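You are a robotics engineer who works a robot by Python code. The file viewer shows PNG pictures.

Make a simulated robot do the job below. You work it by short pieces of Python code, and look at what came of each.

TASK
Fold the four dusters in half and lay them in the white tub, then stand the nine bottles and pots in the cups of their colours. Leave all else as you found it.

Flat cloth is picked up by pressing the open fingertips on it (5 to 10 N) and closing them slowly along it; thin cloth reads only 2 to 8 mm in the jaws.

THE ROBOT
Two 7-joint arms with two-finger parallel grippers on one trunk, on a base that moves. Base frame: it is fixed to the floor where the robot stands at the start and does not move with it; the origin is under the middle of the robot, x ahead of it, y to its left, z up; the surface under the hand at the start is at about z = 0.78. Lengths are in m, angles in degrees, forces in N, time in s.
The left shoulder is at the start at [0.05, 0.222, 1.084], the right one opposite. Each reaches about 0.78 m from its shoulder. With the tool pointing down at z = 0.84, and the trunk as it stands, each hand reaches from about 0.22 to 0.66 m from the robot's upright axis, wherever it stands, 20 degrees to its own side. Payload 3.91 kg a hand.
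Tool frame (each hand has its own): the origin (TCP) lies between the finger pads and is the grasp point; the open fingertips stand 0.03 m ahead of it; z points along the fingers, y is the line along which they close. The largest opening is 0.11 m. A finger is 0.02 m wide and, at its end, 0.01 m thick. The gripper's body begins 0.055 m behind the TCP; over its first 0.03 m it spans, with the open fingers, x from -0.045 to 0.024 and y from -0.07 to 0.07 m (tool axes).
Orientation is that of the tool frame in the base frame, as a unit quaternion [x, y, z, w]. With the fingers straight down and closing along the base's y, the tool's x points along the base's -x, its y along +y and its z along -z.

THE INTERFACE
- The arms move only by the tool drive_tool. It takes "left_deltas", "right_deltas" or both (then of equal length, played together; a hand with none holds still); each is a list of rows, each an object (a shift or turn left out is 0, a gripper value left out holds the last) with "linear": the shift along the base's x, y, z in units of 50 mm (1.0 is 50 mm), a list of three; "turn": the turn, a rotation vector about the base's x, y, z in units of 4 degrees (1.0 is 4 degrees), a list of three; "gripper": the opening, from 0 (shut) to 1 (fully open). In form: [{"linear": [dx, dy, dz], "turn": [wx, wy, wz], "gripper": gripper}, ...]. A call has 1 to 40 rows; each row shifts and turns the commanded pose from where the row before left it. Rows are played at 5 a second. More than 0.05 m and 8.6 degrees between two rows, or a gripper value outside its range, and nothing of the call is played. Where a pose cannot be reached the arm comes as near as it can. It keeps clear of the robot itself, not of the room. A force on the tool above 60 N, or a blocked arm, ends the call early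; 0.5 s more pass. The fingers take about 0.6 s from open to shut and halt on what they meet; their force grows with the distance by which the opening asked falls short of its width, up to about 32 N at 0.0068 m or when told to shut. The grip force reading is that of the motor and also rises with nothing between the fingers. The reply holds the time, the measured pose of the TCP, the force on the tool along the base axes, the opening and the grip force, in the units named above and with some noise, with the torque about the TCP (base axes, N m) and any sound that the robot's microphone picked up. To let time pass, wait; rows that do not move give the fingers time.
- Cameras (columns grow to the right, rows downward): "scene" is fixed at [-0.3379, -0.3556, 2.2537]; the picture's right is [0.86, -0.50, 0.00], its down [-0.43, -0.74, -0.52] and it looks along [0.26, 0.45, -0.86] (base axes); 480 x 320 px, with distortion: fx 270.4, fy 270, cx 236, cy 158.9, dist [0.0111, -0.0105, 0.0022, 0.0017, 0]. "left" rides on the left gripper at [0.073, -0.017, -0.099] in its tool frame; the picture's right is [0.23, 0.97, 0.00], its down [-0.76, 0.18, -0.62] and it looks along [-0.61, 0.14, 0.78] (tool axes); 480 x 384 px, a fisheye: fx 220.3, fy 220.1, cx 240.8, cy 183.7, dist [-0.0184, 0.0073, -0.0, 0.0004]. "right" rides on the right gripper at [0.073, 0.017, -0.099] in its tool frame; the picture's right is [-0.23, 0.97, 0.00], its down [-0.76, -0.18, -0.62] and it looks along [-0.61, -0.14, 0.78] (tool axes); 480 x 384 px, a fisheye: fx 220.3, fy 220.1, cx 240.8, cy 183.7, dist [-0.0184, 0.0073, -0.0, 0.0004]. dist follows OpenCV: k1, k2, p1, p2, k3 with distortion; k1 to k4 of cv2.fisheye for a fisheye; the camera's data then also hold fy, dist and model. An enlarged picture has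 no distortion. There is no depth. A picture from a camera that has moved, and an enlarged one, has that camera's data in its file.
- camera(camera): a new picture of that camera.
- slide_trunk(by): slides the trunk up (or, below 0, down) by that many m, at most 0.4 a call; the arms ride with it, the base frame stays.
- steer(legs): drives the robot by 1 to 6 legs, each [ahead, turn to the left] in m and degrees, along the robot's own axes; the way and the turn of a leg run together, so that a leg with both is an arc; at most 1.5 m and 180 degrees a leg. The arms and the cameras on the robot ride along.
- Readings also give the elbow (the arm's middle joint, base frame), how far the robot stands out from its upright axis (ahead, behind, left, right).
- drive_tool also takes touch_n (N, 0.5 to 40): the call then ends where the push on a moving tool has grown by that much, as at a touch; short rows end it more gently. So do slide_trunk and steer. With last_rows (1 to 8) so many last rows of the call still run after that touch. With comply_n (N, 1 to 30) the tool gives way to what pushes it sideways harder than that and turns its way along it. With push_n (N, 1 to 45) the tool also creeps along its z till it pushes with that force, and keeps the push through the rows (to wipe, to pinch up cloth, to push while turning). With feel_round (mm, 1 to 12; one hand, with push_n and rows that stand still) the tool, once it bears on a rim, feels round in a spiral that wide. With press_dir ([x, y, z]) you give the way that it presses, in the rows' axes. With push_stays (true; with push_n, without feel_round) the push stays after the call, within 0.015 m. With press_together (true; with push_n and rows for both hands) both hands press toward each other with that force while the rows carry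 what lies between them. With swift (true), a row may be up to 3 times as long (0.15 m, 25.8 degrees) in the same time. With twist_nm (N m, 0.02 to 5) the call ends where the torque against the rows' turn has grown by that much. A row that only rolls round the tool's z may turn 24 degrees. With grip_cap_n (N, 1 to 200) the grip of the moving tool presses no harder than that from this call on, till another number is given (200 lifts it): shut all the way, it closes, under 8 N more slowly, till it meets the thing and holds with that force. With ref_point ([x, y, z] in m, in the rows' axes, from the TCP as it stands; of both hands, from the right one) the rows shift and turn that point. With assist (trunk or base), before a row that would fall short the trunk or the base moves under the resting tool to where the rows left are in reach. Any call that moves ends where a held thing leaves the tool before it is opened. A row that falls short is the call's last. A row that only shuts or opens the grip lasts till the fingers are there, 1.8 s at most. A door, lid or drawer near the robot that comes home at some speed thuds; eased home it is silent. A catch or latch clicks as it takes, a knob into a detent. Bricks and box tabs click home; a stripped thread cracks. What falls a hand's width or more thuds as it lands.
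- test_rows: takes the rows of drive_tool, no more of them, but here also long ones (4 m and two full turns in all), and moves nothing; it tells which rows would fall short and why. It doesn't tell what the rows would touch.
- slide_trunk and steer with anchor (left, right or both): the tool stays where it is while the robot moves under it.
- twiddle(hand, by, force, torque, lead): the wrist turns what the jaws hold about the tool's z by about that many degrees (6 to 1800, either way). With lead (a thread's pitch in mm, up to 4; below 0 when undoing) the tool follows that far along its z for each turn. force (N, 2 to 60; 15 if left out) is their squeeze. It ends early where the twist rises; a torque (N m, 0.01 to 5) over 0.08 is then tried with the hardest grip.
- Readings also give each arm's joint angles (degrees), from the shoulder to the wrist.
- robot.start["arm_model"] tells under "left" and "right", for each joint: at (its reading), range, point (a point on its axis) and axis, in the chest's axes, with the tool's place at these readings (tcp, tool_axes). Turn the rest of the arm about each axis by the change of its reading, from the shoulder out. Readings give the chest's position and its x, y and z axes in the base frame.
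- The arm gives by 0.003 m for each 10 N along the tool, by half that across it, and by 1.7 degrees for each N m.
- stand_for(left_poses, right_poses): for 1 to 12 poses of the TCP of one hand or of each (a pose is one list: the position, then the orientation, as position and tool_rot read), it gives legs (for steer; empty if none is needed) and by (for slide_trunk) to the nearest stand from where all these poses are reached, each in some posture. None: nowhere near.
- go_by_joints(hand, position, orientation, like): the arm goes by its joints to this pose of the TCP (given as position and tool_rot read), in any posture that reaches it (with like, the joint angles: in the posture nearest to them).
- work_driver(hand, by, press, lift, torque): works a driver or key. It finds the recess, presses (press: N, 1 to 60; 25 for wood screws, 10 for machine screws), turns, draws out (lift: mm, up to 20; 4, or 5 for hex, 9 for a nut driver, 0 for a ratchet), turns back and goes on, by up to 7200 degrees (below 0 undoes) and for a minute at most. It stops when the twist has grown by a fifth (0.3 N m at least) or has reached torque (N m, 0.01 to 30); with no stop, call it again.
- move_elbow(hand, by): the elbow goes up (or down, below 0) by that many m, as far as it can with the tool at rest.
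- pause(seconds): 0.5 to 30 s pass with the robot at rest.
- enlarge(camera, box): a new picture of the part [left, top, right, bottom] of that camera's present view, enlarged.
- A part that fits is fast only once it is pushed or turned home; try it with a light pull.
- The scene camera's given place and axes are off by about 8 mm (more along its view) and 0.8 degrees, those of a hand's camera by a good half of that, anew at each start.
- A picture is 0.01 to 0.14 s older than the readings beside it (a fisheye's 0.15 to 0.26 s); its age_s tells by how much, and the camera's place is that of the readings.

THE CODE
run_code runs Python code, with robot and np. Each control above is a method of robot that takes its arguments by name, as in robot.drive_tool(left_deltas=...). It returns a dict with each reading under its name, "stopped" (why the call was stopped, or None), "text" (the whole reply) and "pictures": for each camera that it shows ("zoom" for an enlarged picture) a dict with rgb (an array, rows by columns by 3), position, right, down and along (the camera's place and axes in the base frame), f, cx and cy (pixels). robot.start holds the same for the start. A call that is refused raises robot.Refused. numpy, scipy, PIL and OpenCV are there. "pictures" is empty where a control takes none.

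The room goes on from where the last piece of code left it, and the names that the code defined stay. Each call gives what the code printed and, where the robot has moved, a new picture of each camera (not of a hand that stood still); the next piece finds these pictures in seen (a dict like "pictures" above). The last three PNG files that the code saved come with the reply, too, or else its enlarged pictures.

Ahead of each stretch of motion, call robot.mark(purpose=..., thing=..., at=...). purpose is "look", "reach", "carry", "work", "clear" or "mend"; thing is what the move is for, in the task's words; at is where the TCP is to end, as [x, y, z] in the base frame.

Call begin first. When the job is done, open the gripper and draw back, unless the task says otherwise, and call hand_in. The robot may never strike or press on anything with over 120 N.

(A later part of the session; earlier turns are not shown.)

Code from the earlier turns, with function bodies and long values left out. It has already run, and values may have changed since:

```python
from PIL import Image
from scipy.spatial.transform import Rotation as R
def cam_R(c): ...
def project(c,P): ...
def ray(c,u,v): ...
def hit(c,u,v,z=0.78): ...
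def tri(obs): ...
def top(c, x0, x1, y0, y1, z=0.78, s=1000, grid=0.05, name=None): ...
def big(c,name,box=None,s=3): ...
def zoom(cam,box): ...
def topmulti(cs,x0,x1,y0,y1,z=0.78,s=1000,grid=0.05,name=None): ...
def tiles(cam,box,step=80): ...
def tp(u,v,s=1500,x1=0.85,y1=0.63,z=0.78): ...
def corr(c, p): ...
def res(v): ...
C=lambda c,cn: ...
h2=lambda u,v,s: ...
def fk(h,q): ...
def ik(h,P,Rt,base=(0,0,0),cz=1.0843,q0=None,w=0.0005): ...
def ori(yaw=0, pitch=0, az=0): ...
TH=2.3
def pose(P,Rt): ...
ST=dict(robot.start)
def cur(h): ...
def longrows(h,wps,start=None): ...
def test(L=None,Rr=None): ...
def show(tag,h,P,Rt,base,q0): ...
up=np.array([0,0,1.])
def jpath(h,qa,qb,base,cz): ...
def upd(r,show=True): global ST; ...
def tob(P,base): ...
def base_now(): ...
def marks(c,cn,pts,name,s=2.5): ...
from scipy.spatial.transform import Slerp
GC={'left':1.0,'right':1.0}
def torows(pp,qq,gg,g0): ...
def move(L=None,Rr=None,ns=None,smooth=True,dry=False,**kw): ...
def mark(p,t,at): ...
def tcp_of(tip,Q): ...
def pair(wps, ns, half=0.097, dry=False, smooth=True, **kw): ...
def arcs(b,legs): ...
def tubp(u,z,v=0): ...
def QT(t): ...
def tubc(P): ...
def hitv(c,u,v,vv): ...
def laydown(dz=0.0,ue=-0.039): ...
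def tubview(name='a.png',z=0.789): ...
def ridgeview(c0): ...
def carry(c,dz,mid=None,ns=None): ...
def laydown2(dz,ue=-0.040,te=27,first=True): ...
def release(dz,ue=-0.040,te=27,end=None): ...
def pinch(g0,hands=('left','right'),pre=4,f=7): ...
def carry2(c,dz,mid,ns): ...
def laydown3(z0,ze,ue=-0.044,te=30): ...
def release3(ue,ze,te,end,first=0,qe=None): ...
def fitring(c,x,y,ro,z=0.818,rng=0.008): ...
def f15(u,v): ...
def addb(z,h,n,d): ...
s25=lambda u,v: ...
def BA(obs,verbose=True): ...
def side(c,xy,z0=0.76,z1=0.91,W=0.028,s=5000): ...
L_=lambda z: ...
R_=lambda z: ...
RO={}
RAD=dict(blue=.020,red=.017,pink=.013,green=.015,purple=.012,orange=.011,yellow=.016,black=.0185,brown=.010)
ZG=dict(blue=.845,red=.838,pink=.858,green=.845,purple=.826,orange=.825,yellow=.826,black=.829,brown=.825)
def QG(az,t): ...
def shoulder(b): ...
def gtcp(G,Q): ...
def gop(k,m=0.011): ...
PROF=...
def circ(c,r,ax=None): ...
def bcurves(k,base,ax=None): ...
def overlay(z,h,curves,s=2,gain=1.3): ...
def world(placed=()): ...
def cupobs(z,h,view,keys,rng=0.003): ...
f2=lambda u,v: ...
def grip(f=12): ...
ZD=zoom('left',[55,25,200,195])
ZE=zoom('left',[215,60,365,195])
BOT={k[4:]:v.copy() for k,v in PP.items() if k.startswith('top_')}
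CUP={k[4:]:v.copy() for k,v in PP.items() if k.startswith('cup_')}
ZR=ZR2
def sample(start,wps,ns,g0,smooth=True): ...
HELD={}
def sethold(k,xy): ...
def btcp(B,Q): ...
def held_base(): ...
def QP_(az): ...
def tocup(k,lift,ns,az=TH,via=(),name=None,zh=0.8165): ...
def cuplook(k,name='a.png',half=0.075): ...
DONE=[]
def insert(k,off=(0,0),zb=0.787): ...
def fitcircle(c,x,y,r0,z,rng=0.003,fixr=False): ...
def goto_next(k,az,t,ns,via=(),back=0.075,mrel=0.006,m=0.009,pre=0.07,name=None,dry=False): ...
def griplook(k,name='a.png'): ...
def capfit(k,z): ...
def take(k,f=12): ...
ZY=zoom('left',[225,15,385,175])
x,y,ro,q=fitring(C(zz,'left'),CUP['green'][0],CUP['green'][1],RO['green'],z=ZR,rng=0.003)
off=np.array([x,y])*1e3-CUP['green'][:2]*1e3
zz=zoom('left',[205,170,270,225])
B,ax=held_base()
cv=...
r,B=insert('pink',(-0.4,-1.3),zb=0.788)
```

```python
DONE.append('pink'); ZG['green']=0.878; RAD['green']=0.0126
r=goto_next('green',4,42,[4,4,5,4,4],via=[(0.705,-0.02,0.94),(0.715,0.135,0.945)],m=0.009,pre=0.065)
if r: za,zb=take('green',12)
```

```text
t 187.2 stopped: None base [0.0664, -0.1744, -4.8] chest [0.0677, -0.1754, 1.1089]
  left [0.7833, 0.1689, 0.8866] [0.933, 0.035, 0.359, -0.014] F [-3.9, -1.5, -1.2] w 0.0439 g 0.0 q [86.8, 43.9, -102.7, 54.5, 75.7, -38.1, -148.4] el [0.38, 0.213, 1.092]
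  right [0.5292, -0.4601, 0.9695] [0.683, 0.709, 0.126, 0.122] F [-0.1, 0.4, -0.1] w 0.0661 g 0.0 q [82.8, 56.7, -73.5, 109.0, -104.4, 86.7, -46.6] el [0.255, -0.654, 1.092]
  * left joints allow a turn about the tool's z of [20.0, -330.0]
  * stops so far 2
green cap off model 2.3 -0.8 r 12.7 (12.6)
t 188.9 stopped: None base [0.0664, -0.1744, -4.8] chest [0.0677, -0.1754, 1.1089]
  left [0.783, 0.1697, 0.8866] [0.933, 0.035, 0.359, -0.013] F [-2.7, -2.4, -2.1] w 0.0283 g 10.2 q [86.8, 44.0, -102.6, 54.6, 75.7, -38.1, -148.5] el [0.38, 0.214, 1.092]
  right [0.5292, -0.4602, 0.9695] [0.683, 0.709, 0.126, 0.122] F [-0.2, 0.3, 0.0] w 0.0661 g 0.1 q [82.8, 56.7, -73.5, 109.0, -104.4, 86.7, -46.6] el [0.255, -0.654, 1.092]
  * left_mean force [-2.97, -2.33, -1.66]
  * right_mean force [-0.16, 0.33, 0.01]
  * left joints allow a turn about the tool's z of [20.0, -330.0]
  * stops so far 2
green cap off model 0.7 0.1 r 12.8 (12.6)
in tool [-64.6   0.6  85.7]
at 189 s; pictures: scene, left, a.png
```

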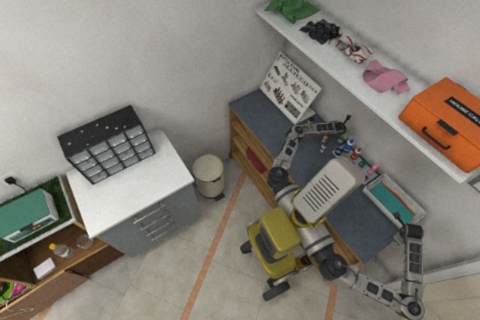

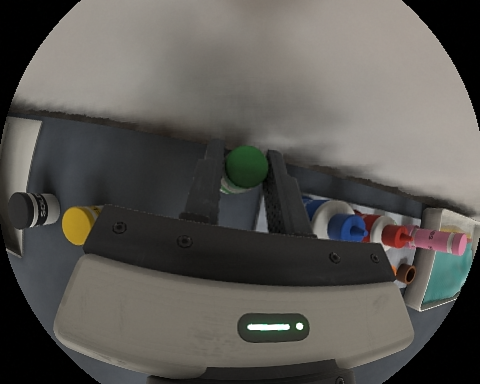

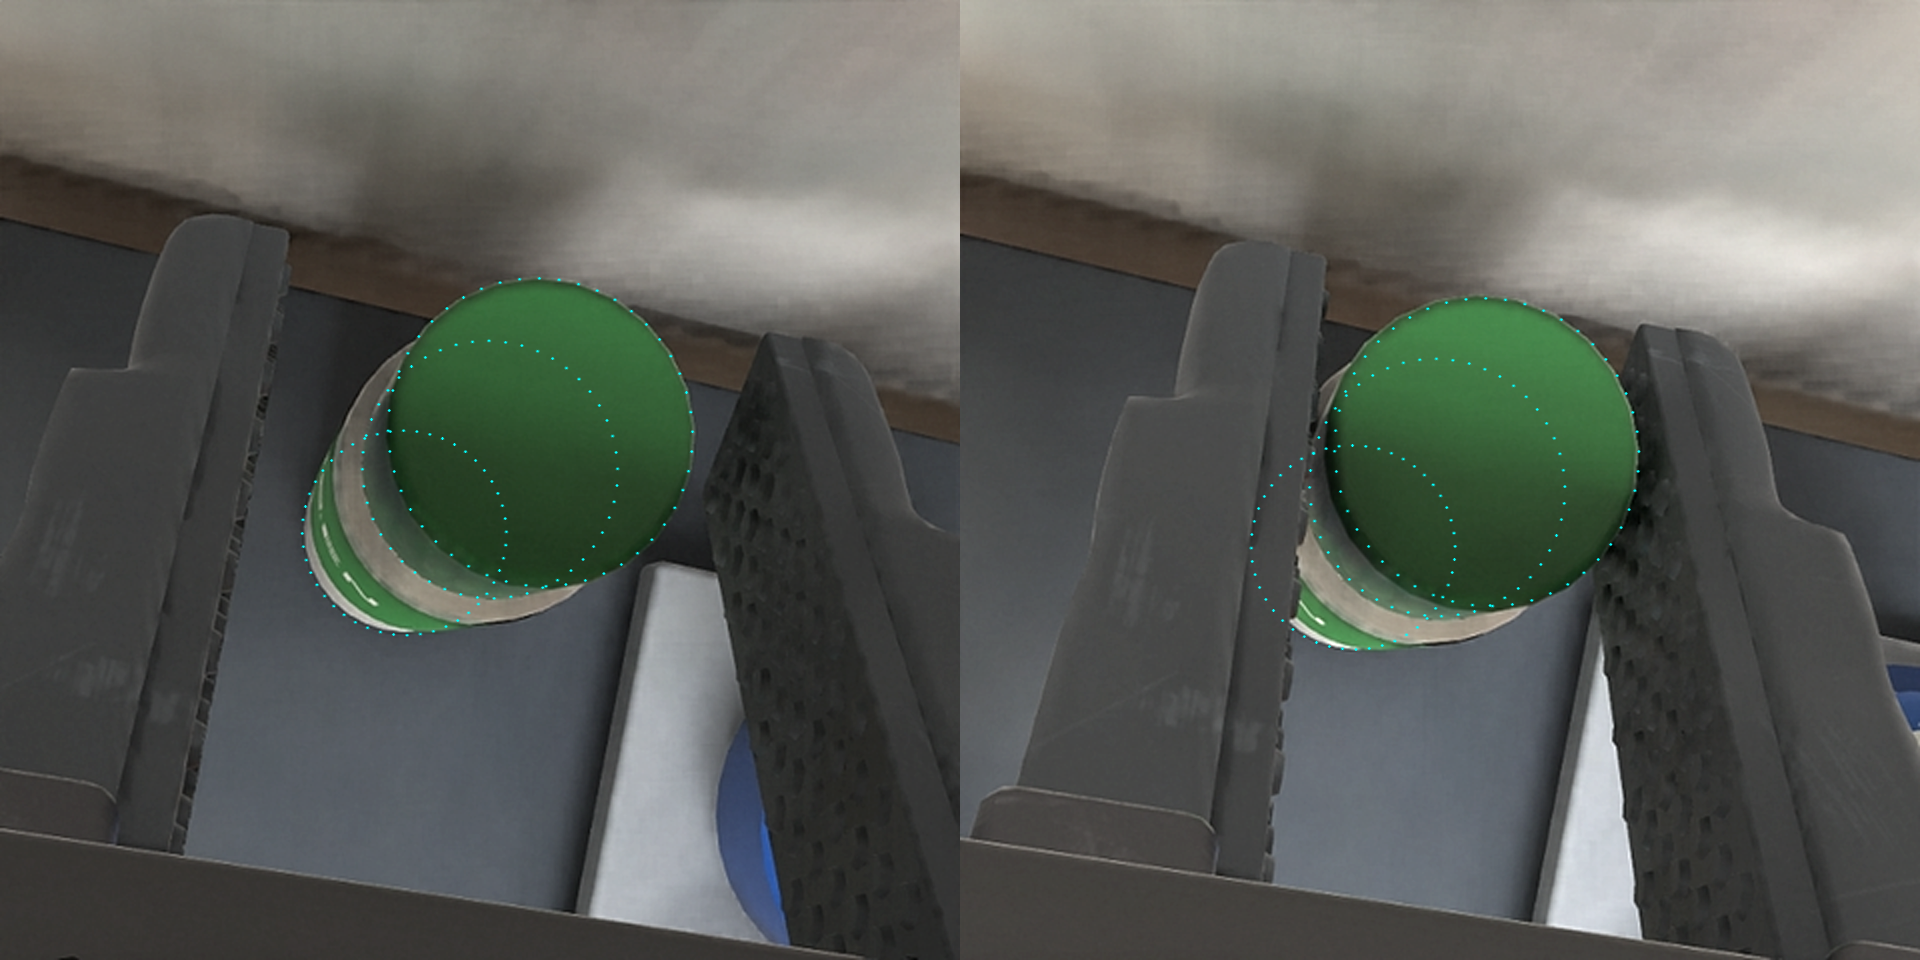

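```python
pl,ql=cur('left'); mark('mend','green bottle',pl+0.005*up)
r=upd(robot.drive_tool(left_deltas=[{'gripper':0.036/0.11},{'linear':[0,0,0.0052/0.05]},{'linear':[0,0,0]}]),False); GC['left']=0.036/0.11
za,zb=take('green',12)
```

```text
green cap off model -3.1 2.9 r 12.6 (12.6)
t 191.4 stopped: None base [0.0664, -0.1744, -4.8] chest [0.0676, -0.1754, 1.1089]
  left [0.783, 0.1696, 0.892] [0.933, 0.035, 0.359, -0.014] F [-0.1, -1.8, -2.7] w 0.0251 g 9.0 q [87.4, 44.2, -102.4, 55.0, 75.7, -38.8, -148.6] el [0.379, 0.215, 1.094]
  right [0.5292, -0.4601, 0.9696] [0.683, 0.709, 0.126, 0.122] F [-0.3, 0.4, 0.0] w 0.0661 g 0.0 q [82.8, 56.7, -73.5, 109.0, -104.4, 86.7, -46.6] el [0.255, -0.654, 1.092]
  * left_mean force [-0.03, -1.76, -2.57]
  * right_mean force [-0.14, 0.37, -0.01]
  * left joints allow a turn about the tool's z of [20.0, -330.0]
  * stops so far 2
green cap off model 0.9 0.1 r 12.9 (12.6)
in tool [-68.1   0.7  89.8]
at 191 s; pictures: scene, left, a.png
```

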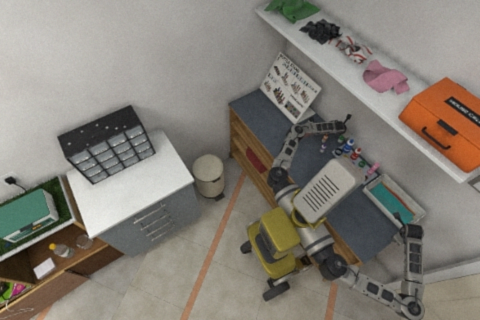

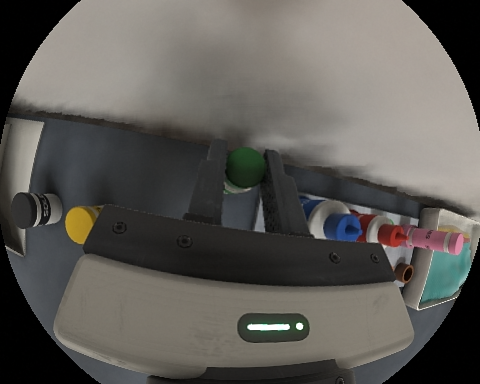

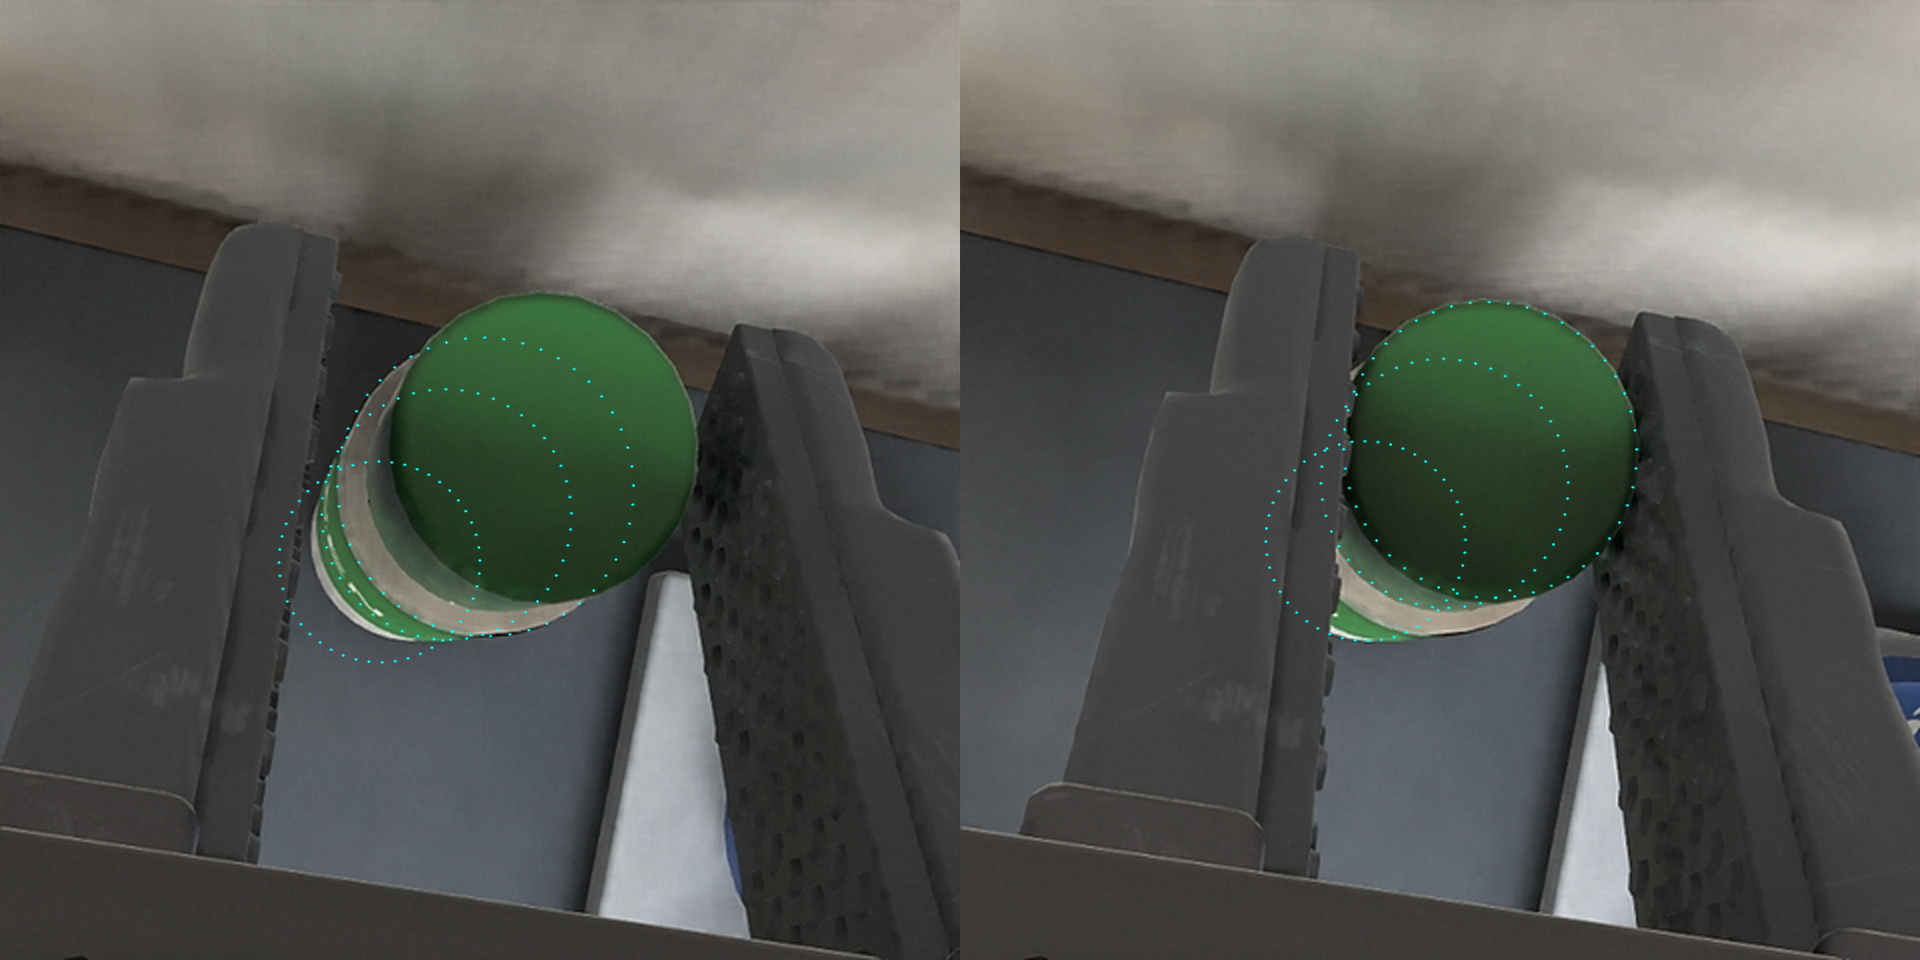

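```python
def tocup2(k,pts,ns,az=TH,name=None,zh=0.8165):
    B,_=held_base(); q0=HELD['q']; Qp=QP_(az); S=Slerp([0,1],R.concatenate([q0,Qp])); Cc=np.r_[CUP[k][:2]+[-0.0004,-0.0002],zh]
    w=[(btcp(B+0.03*up,q0),q0)]
    for i,v in enumerate(pts): qq=S([i/(len(pts)-1)])[0]; w.append((btcp(v,qq),qq))
    w+=[(btcp(Cc,Qp),Qp),(btcp(Cc,Qp),Qp)]
    mark('carry',name or k+' bottle',btcp(np.r_[Cc[:2],0.79],Qp))
    return move(w,ns=list(ns)+[2])
r=tocup2('green',[(0.778,0.162,0.895),(0.756,0.09,0.928),(0.758,0.01,0.922),(0.772,-0.038,0.87)],[2,4,3,3,3,5])
if r: z1,z2=cuplook('green')
```

```text
t 196.0 stopped: None base [0.0664, -0.1744, -4.8] chest [0.0677, -0.1754, 1.1092]
  left [0.7646, -0.0407, 0.9289] [0.933, 0.015, 0.358, -0.009] F [-2.7, -1.2, 0.3] w 0.0251 g 9.9 q [93.8, 27.1, -105.1, 67.2, 61.4, -53.4, -118.5] el [0.419, 0.136, 1.122]
  right [0.5292, -0.4601, 0.9695] [0.683, 0.71, 0.125, 0.122] F [0.2, 0.2, 0.1] w 0.0661 g 0.1 q [82.8, 56.8, -73.5, 109.0, -104.4, 86.7, -46.6] el [0.255, -0.654, 1.092]
  * left_mean force [-2.81, -1.51, -0.09]
  * right_mean force [0.13, 0.27, 0.2]
  * left joints allow a turn about the tool's z of [60.0, -350.0]
  * stops so far 2
base - cup [-0.6  0.4  6.8] axis [ 0.11 -0.29]
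at 196 s; pictures: scene, left, a.png
```

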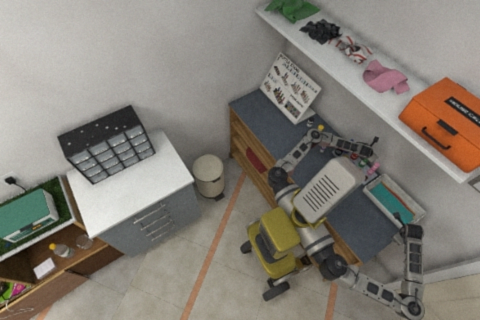

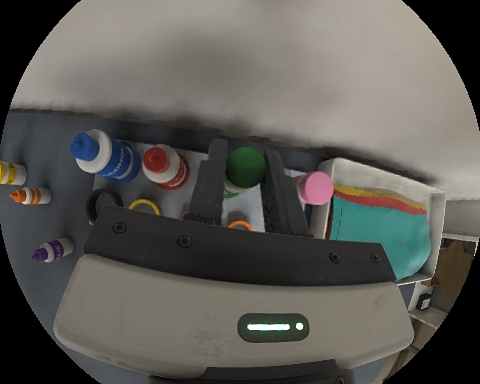

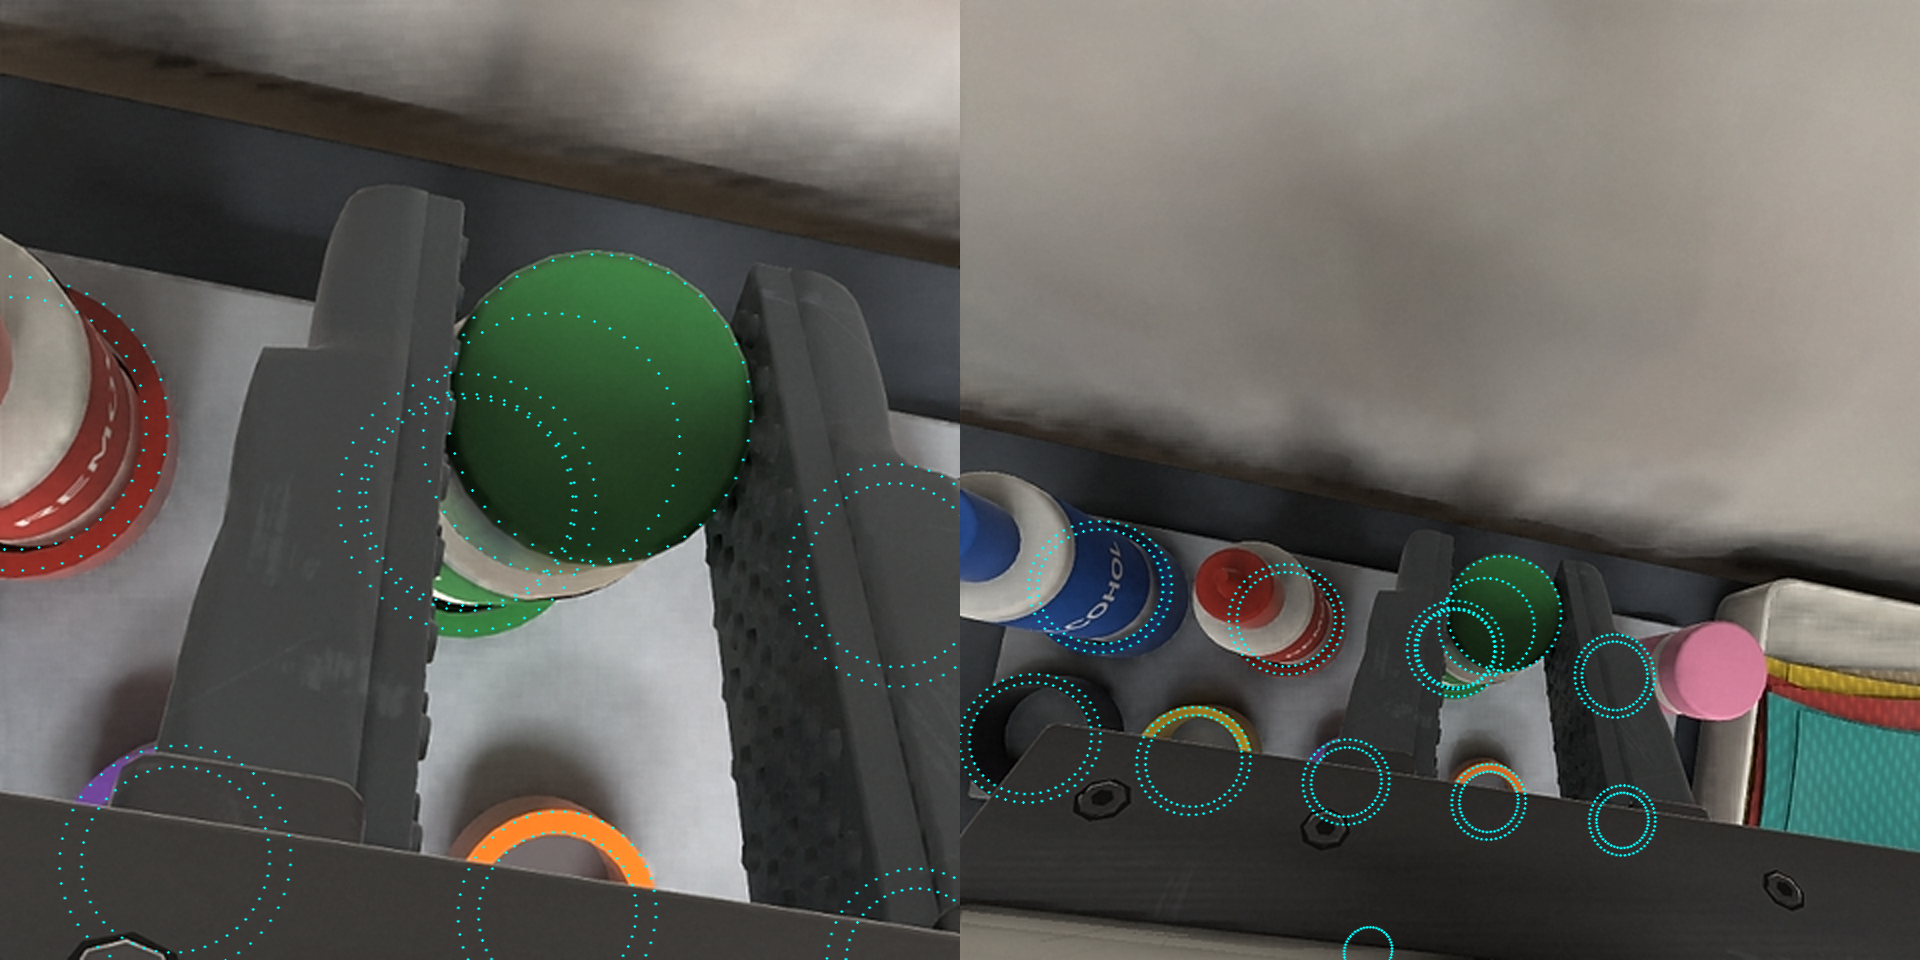

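```python
print(ST['time'],ST['left_position'],ST['left_grip_width'],ST['left_grip_force'],DONE,HELD['k'])
z1,z2=cuplook('green')
print(z1['position'],cur('left')[0]+cur('left')[1].apply([0.073,-0.017,-0.099]))
```

```text
196.0 [0.7646, -0.0407, 0.9289] 0.0251 9.9 ['red', 'blue', 'pink'] green
base - cup [-0.6  0.4  6.8] axis [ 0.11 -0.29]
[ 0.752 -0.025  1.052] [ 0.752 -0.025  1.051]
at 196 s; pictures: a.png
```

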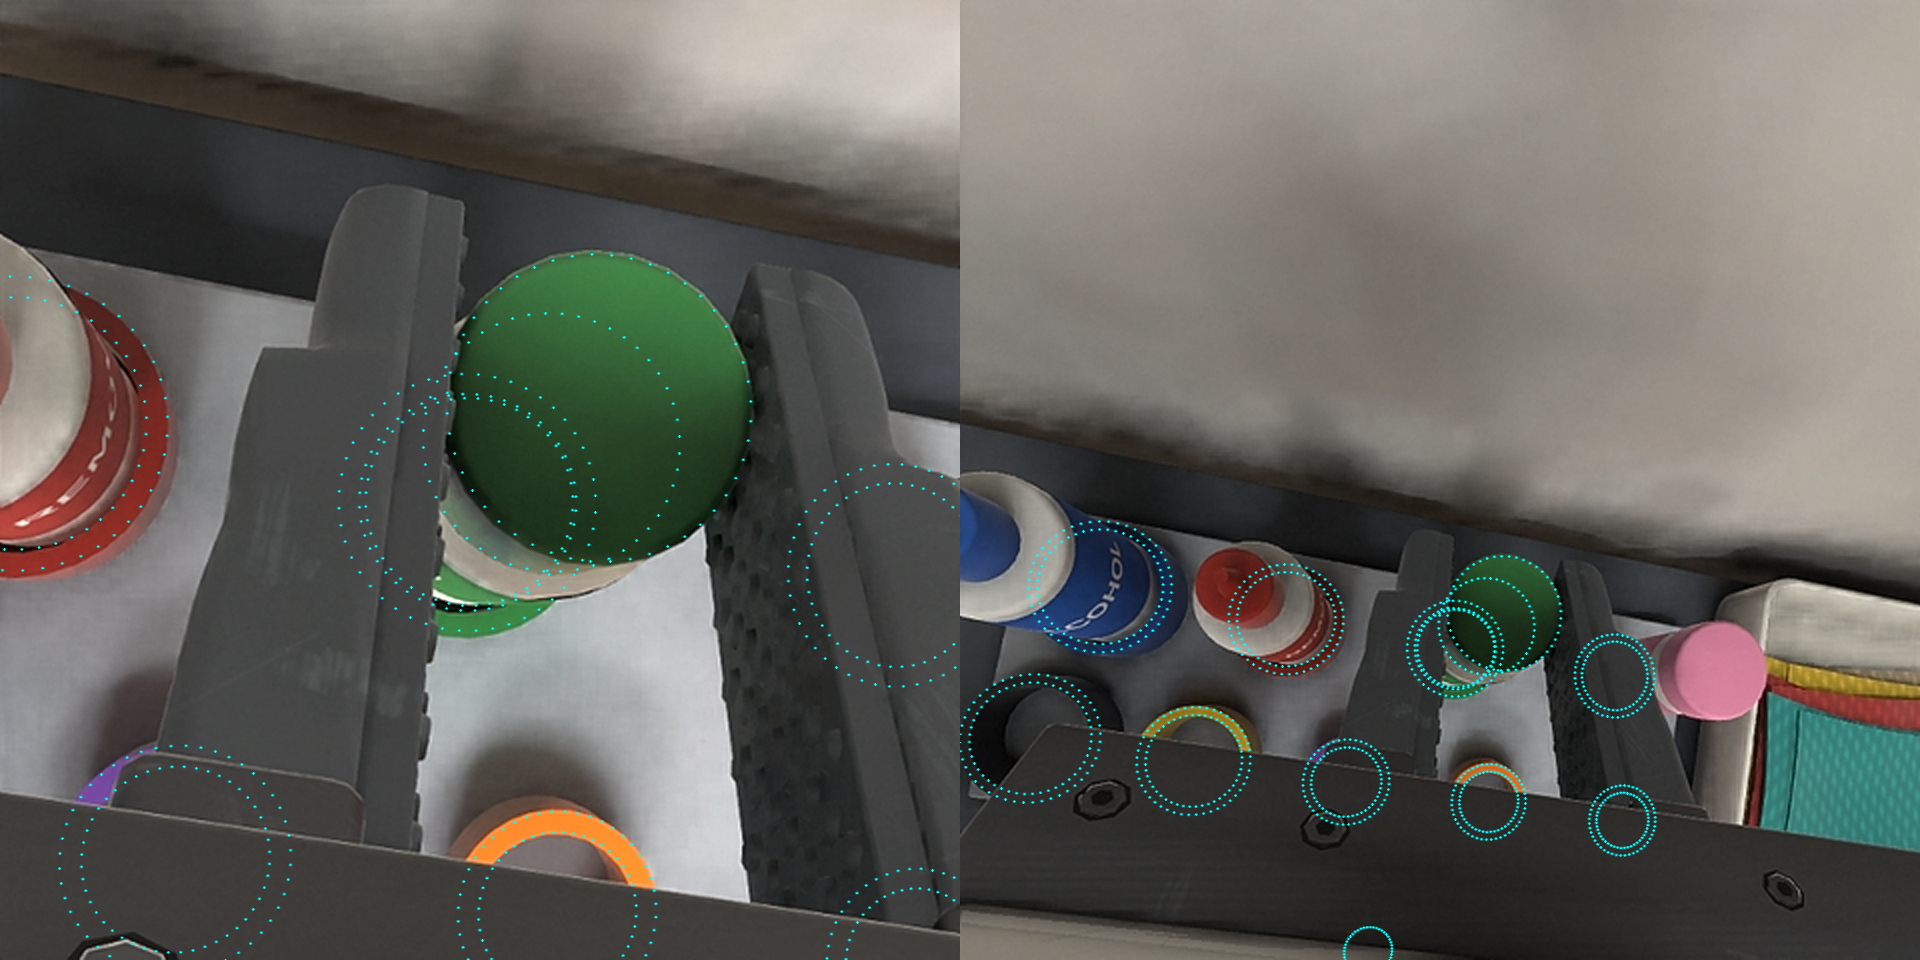

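```python
r,B=insert('green',(-0.3,0.0),zb=0.788)
z1,z2=cuplook('green')
```

```text
t 197.8 stopped: None base [0.0664, -0.1744, -4.8] chest [0.067, -0.1755, 1.1095]
  left [0.7647, -0.0419, 0.9038] [0.932, 0.016, 0.362, -0.009] F [-2.2, -2.5, 4.8] w 0.0251 g 9.6 q [91.0, 26.4, -105.6, 66.2, 58.5, -51.2, -116.3] el [0.421, 0.133, 1.109]
  right [0.5287, -0.4601, 0.9699] [0.683, 0.709, 0.126, 0.122] F [0.3, 0.3, 0.3] w 0.0661 g 0.1 q [82.8, 56.7, -73.5, 109.0, -104.5, 86.6, -46.6] el [0.255, -0.654, 1.092]
  * left joints allow a turn about the tool's z of [60.0, -350.0]
  * stops so far 2
base now [ 0.775 -0.042  0.792] off cup [ 0.4 -0.8]
base - cup [  0.4  -0.8 -18.2] axis [-0.36 -0.25]
at 198 s; pictures: scene, left, a.png
```

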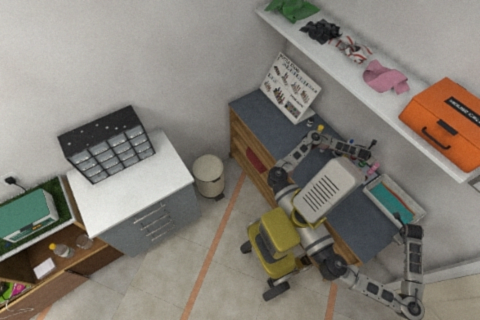

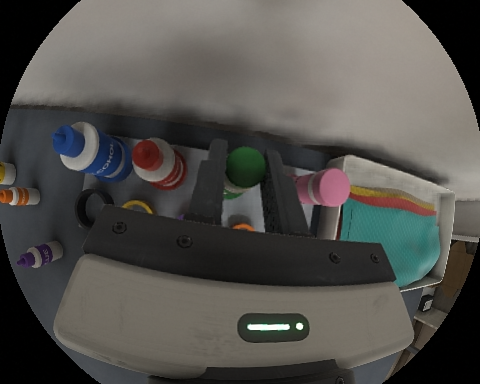

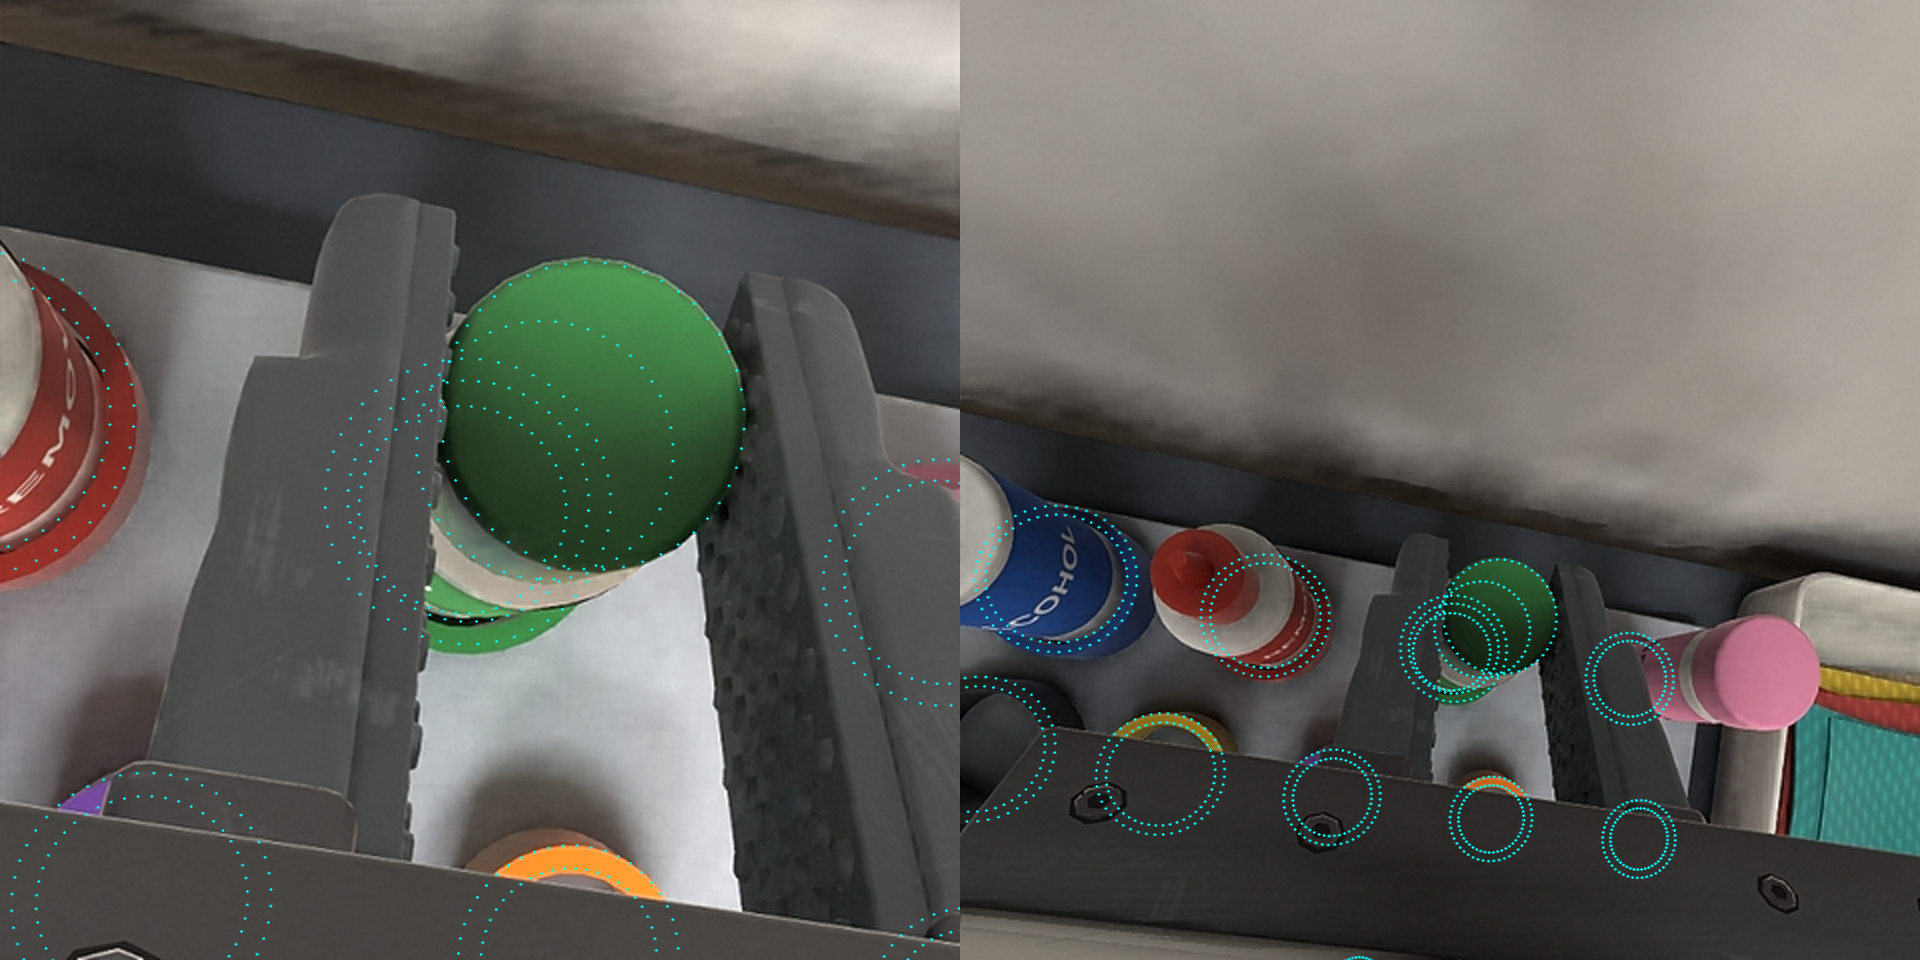

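```python
DONE.append('green')
for k,views in (('yellow',(ZE,ZY)),('black',(ZD,ZY))):
    for zt_ in (0.832,0.835,0.838,0.841):
        print(k,zt_,[np.round(np.array(fitcircle(C(z,'left'),BOT[k][0],BOT[k][1],PROF[k][2][1],zt_,rng=0.005))*1000,1) for z in views])
Image.fromarray(np.hstack([overlay(ZY,'left',world(DONE)),overlay(ZE,'left',world(DONE))])).save('a.png')
for az,t in ((10,28),(14,30)):
    goto_next('purple',az,t,[4,5,5,5],via=[(0.66,0.09,0.935)],m=0.009,dry=True)
CZ=1.11
for k,az,t in (('purple',12,30),('yellow',24,32),('black',30,38),('orange',16,30),('brown',0,30)):
    Qx=QG(az,t); show(k,'left',gtcp(np.r_[BOT[k][:2],ZG[k]],Qx),Qx,base_now(),[85,40,-103,60,60,-45,-130])
    Qx=QG(TH,t); show(' cup','left',gtcp(np.r_[CUP[k][:2],ZG[k]+0.011],Qx),Qx,base_now(),[85,40,-103,60,60,-45,-130])
```

```text
yellow 0.832 [array([718.9, 296.9,  18. ]), array([720.6, 292.2,  17.9])]
yellow 0.835 [array([717.1, 296.9,  17.6]), array([718.2, 293.9,  17.5])]
yellow 0.838 [array([715.4, 296.8,  17.2]), array([715.8, 295.5,  17.2])]
yellow 0.841 [array([713.6, 296.7,  16.8]), array([713.5, 297.1,  16.8])]
black 0.832 [array([701.8, 381.2,  19.4]), array([701.5, 381.6,  19.4])]
black 0.835 [array([704.5, 384.9,  19.9]), array([699.9, 381.3,  19.2])]
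black 0.838 [array([703. , 382.9,  19.5]), array([703.3, 381.6,  19.5])]
black 0.841 [array([701.5, 380.9,  19. ]), array([701.2, 381.4,  19.1])]
TEST: every row is in reach
TEST: every row is in reach
purple left [  86.   65. -105.   94.   60.  -53. -120.] err 0.000 0.0 elbow [0.302 0.289 1.094] d 0.429
 cup left [  86.   34. -103.   74.   64.  -56. -121.] err 0.000 0.0 elbow [0.405 0.169 1.087] d 0.492
yellow left [  81.   55.  -99.   54.   75.  -46. -141.] err 0.000 0.0 elbow [0.341 0.256 1.078] d 0.539
 cup left [  86.   42. -103.   78.   63.  -53. -124.] err 0.000 0.0 elbow [0.384 0.207 1.089] d 0.481
black left [  79.   59.  -99.   48.   75.  -39. -143.] err 0.000 0.0 elbow [0.324 0.271 1.073] d 0.551
 cup left [  85.   51. -103.   82.   57.  -46. -124.] err 0.000 0.0 elbow [0.354 0.244 1.087] d 0.467
orange left [  84.   57. -103.   71.   71.  -49. -134.] err 0.000 0.0 elbow [0.333 0.264 1.087] d 0.501
 cup left [  85.   26. -102.   70.   64.  -59. -117.] err 0.000 0.0 elbow [0.42  0.128 1.084] d 0.503
brown left [  85.   40. -104.   94.   55.  -61. -108.] err 0.000 0.0 elbow [0.389 0.197 1.084] d 0.427
 cup left [  85.   16. -101.   63.   64.  -61. -115.] err 0.000 0.0 elbow [0.43  0.081 1.079] d 0.521
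at 198 s; pictures: scene, a.png
```

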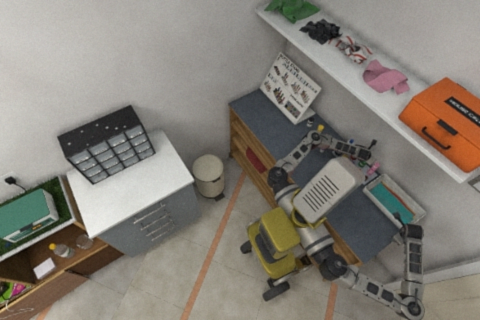

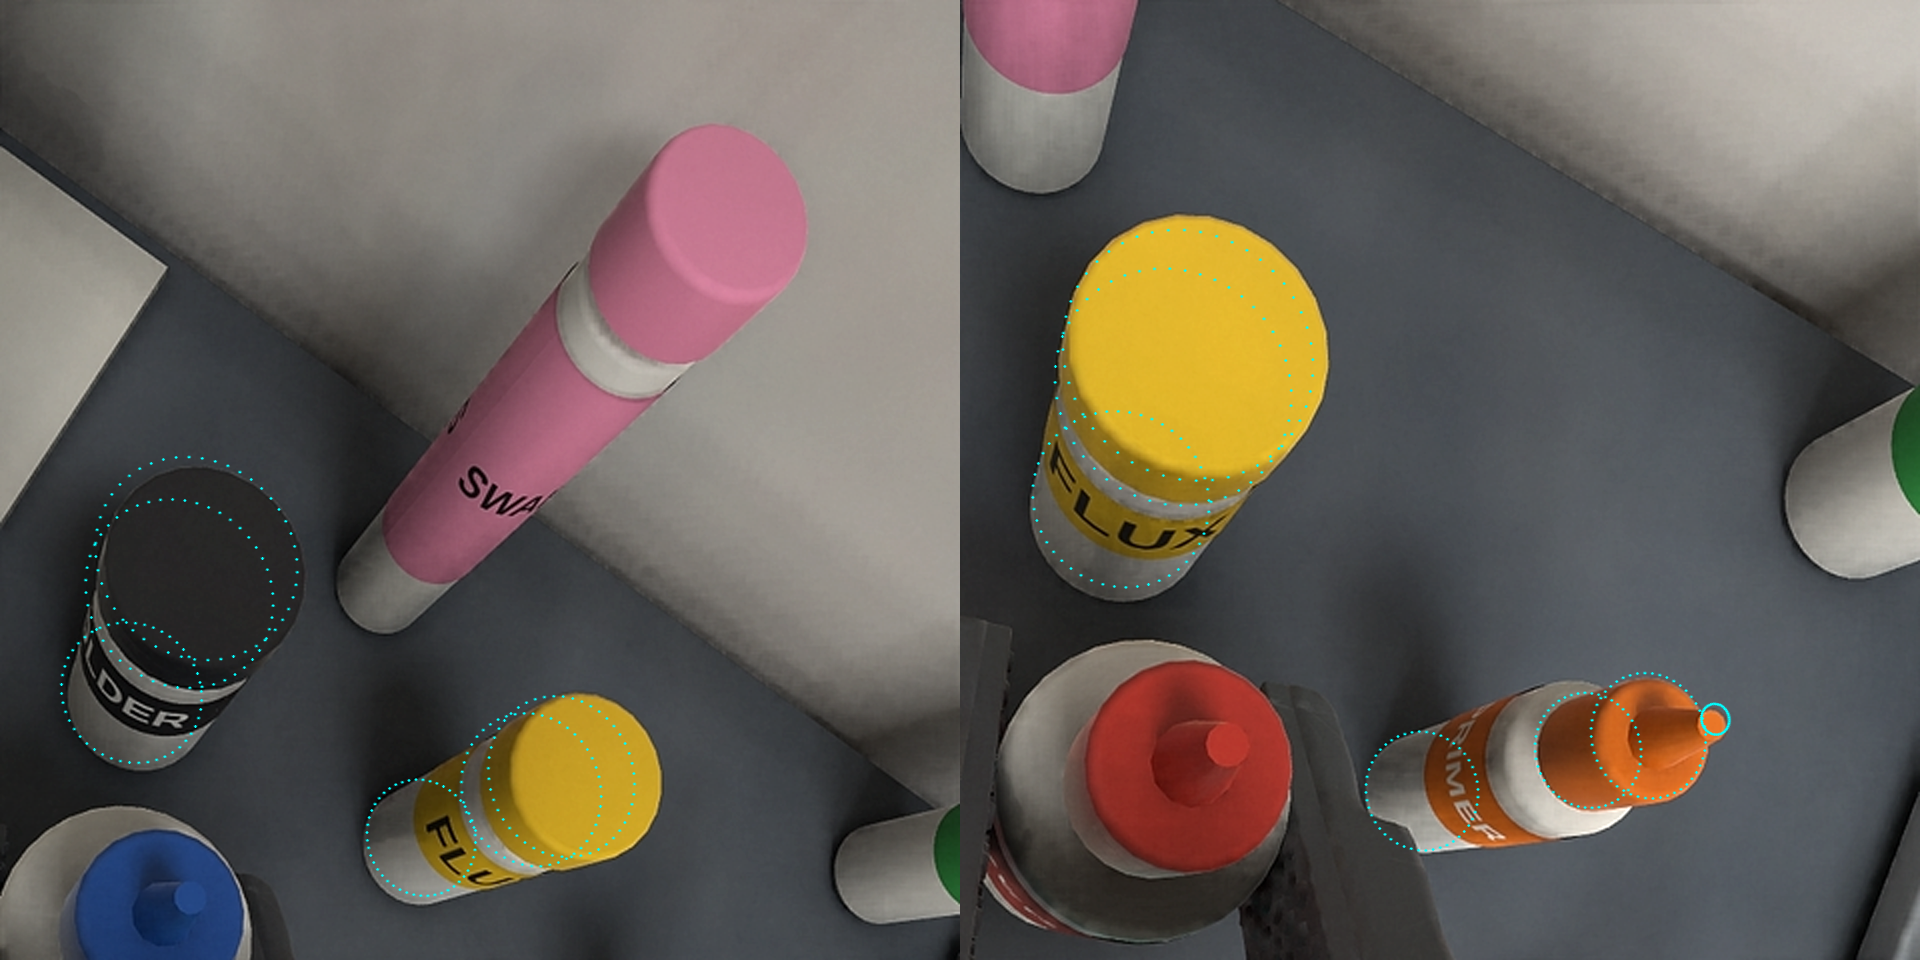

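```python
BOT['yellow']=np.array([0.7138,0.2968,0.8407]); BOT['black']=np.array([0.7014,0.3812,0.8407])
PROF['yellow']=[(0.001,.016),(.050,.0168),(.0613,.0168)]; PROF['black']=[(0.001,.0185),(.050,.019),(.0613,.019)]
RAD['yellow']=0.0168; RAD['black']=0.019; ZG['yellow']=0.830; ZG['black']=0.830
r=goto_next('purple',12,30,[4,5,5,5],via=[(0.655,0.085,0.94)],back=0.06,m=0.009)
if r: za,zb=take('purple',10)
```

```text
t 203.0 stopped: None base [0.0664, -0.1744, -4.8] chest [0.0677, -0.1754, 1.109]
  left [0.6308, 0.1699, 0.8331] [0.962, 0.1, 0.254, -0.024] F [-3.8, -2.2, -1.1] w 0.0429 g 0.1 q [91.1, 63.8, -112.6, 93.3, 61.7, -50.3, -119.1] el [0.307, 0.287, 1.104]
  right [0.5292, -0.4601, 0.9695] [0.683, 0.709, 0.126, 0.122] F [0.5, 0.0, 0.5] w 0.0661 g 0.0 q [82.8, 56.7, -73.5, 109.0, -104.4, 86.7, -46.6] el [0.255, -0.654, 1.092]
  * left joints allow a turn about the tool's z of [60.0, -300.0]
  * stops so far 2
purple cap off model 0.4 -0.0 r 7.8 (7.8)
t 204.8 stopped: None base [0.0664, -0.1744, -4.8] chest [0.0676, -0.1754, 1.109]
  left [0.6304, 0.1694, 0.8332] [0.961, 0.104, 0.255, -0.025] F [-2.6, -1.0, -0.1] w 0.0234 g 9.2 q [91.1, 63.7, -112.5, 93.5, 61.3, -50.6, -118.4] el [0.307, 0.287, 1.104]
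  right [0.5292, -0.4601, 0.9696] [0.683, 0.709, 0.126, 0.122] F [0.5, -0.1, 0.3] w 0.0661 g 0.0 q [82.8, 56.7, -73.5, 109.0, -104.4, 86.7, -46.6] el [0.255, -0.654, 1.092]
  * left_mean force [-3.5, -1.98, -0.87]
  * right_mean force [0.59, -0.04, 0.22]
  * left joints allow a turn about the tool's z of [60.0, -300.0]
  * stops so far 2
purple cap off model -0.6 -0.2 r 7.9 (7.8)
in tool [-22.1   0.2  49. ]
at 205 s; pictures: scene, left, a.png
```

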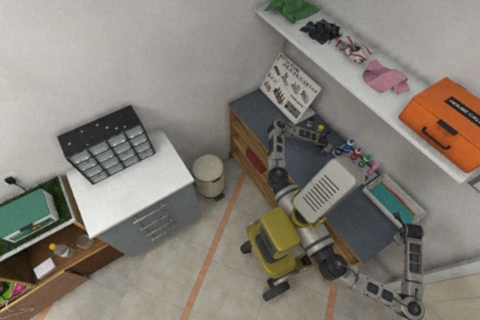

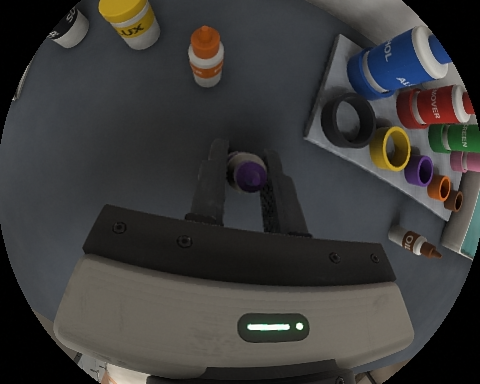

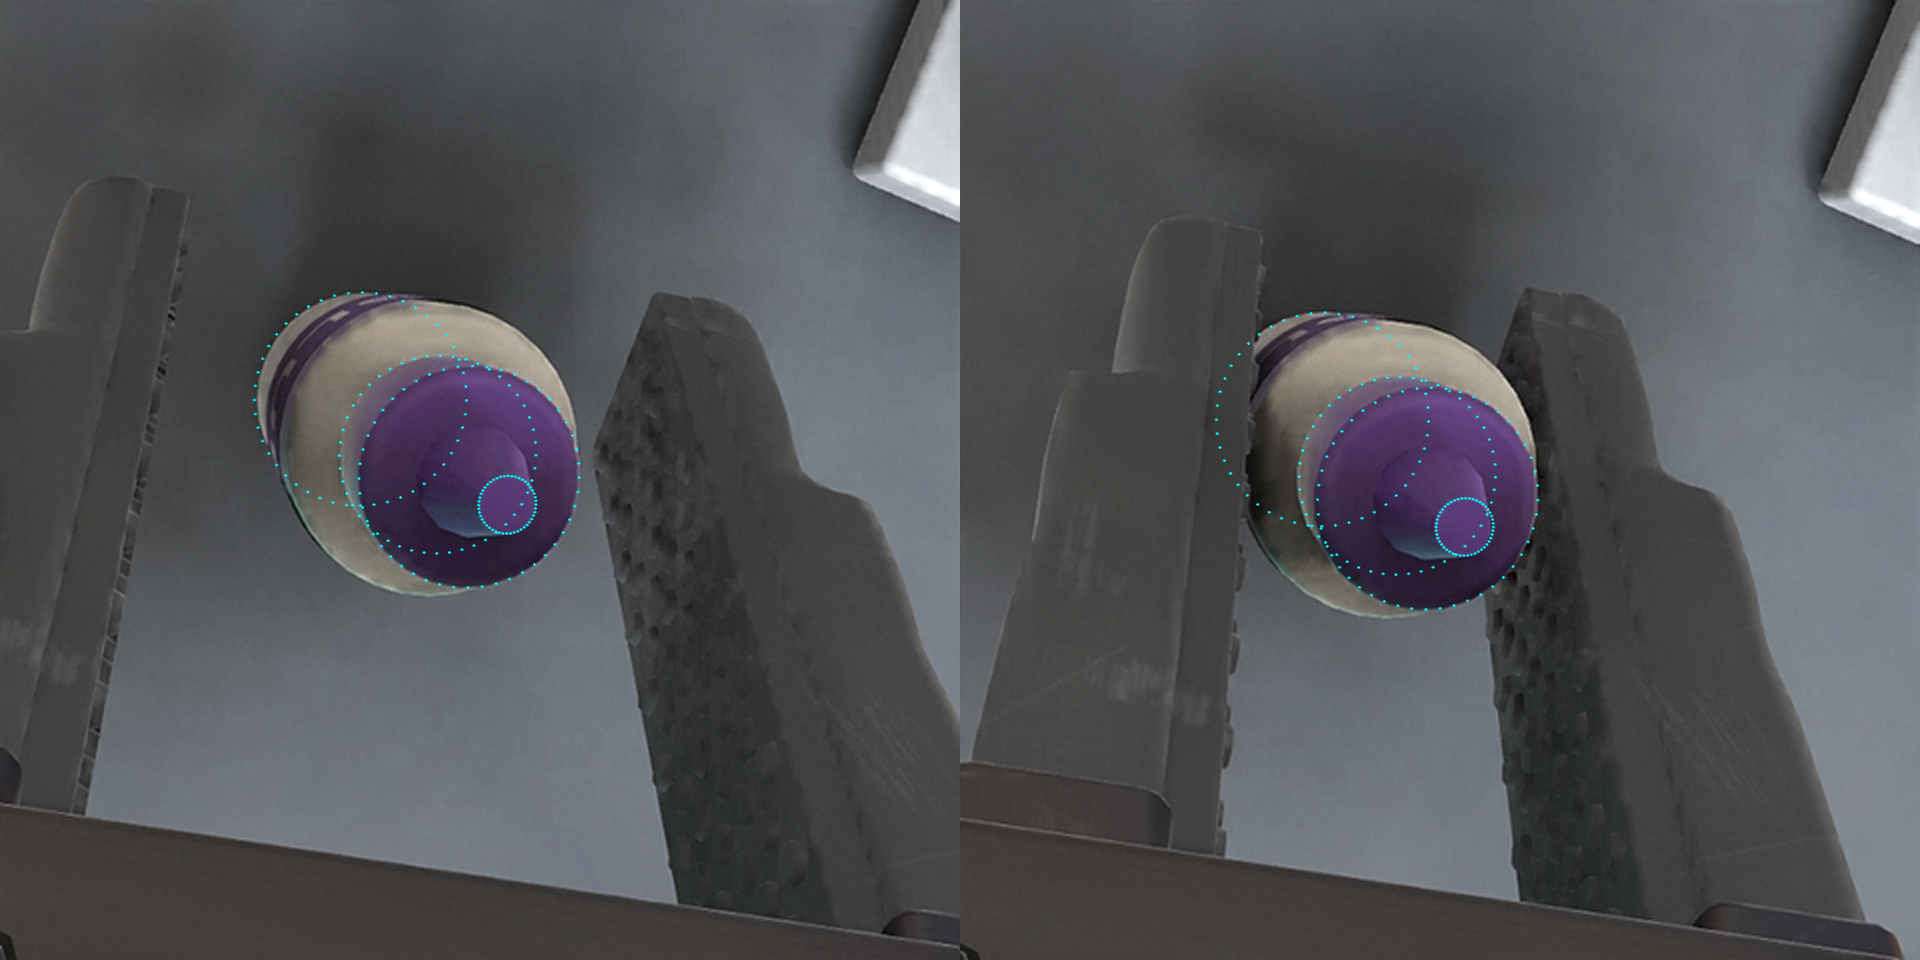

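```python
r=tocup2('purple',[(0.648,0.145,0.832),(0.695,0.05,0.842),(0.7135,-0.005,0.833)],[2,2,4,3,3])
if r: z1,z2=cuplook('purple')
```

```text
t 208.1 stopped: None base [0.0664, -0.1744, -4.8] chest [0.0677, -0.1754, 1.1106]
  left [0.7102, -0.0102, 0.8703] [0.967, 0.022, 0.255, -0.005] F [-1.1, -1.9, -0.1] w 0.0234 g 8.8 q [91.2, 34.0, -106.9, 75.1, 69.4, -56.6, -121.2] el [0.406, 0.169, 1.11]
  right [0.5292, -0.4601, 0.9693] [0.683, 0.71, 0.125, 0.122] F [0.7, 1.2, -0.1] w 0.0661 g 0.0 q [82.6, 56.8, -73.6, 109.0, -104.6, 86.5, -46.5] el [0.255, -0.654, 1.093]
  * left_mean force [-1.95, -1.66, 0.13]
  * right_mean force [0.77, 0.88, -0.56]
  * left joints allow a turn about the tool's z of [50.0, -360.0]
  * stops so far 2
base - cup [-0.4 -0.   7. ] axis [ 0.16 -0.19]
at 208 s; pictures: scene, left, a.png
```

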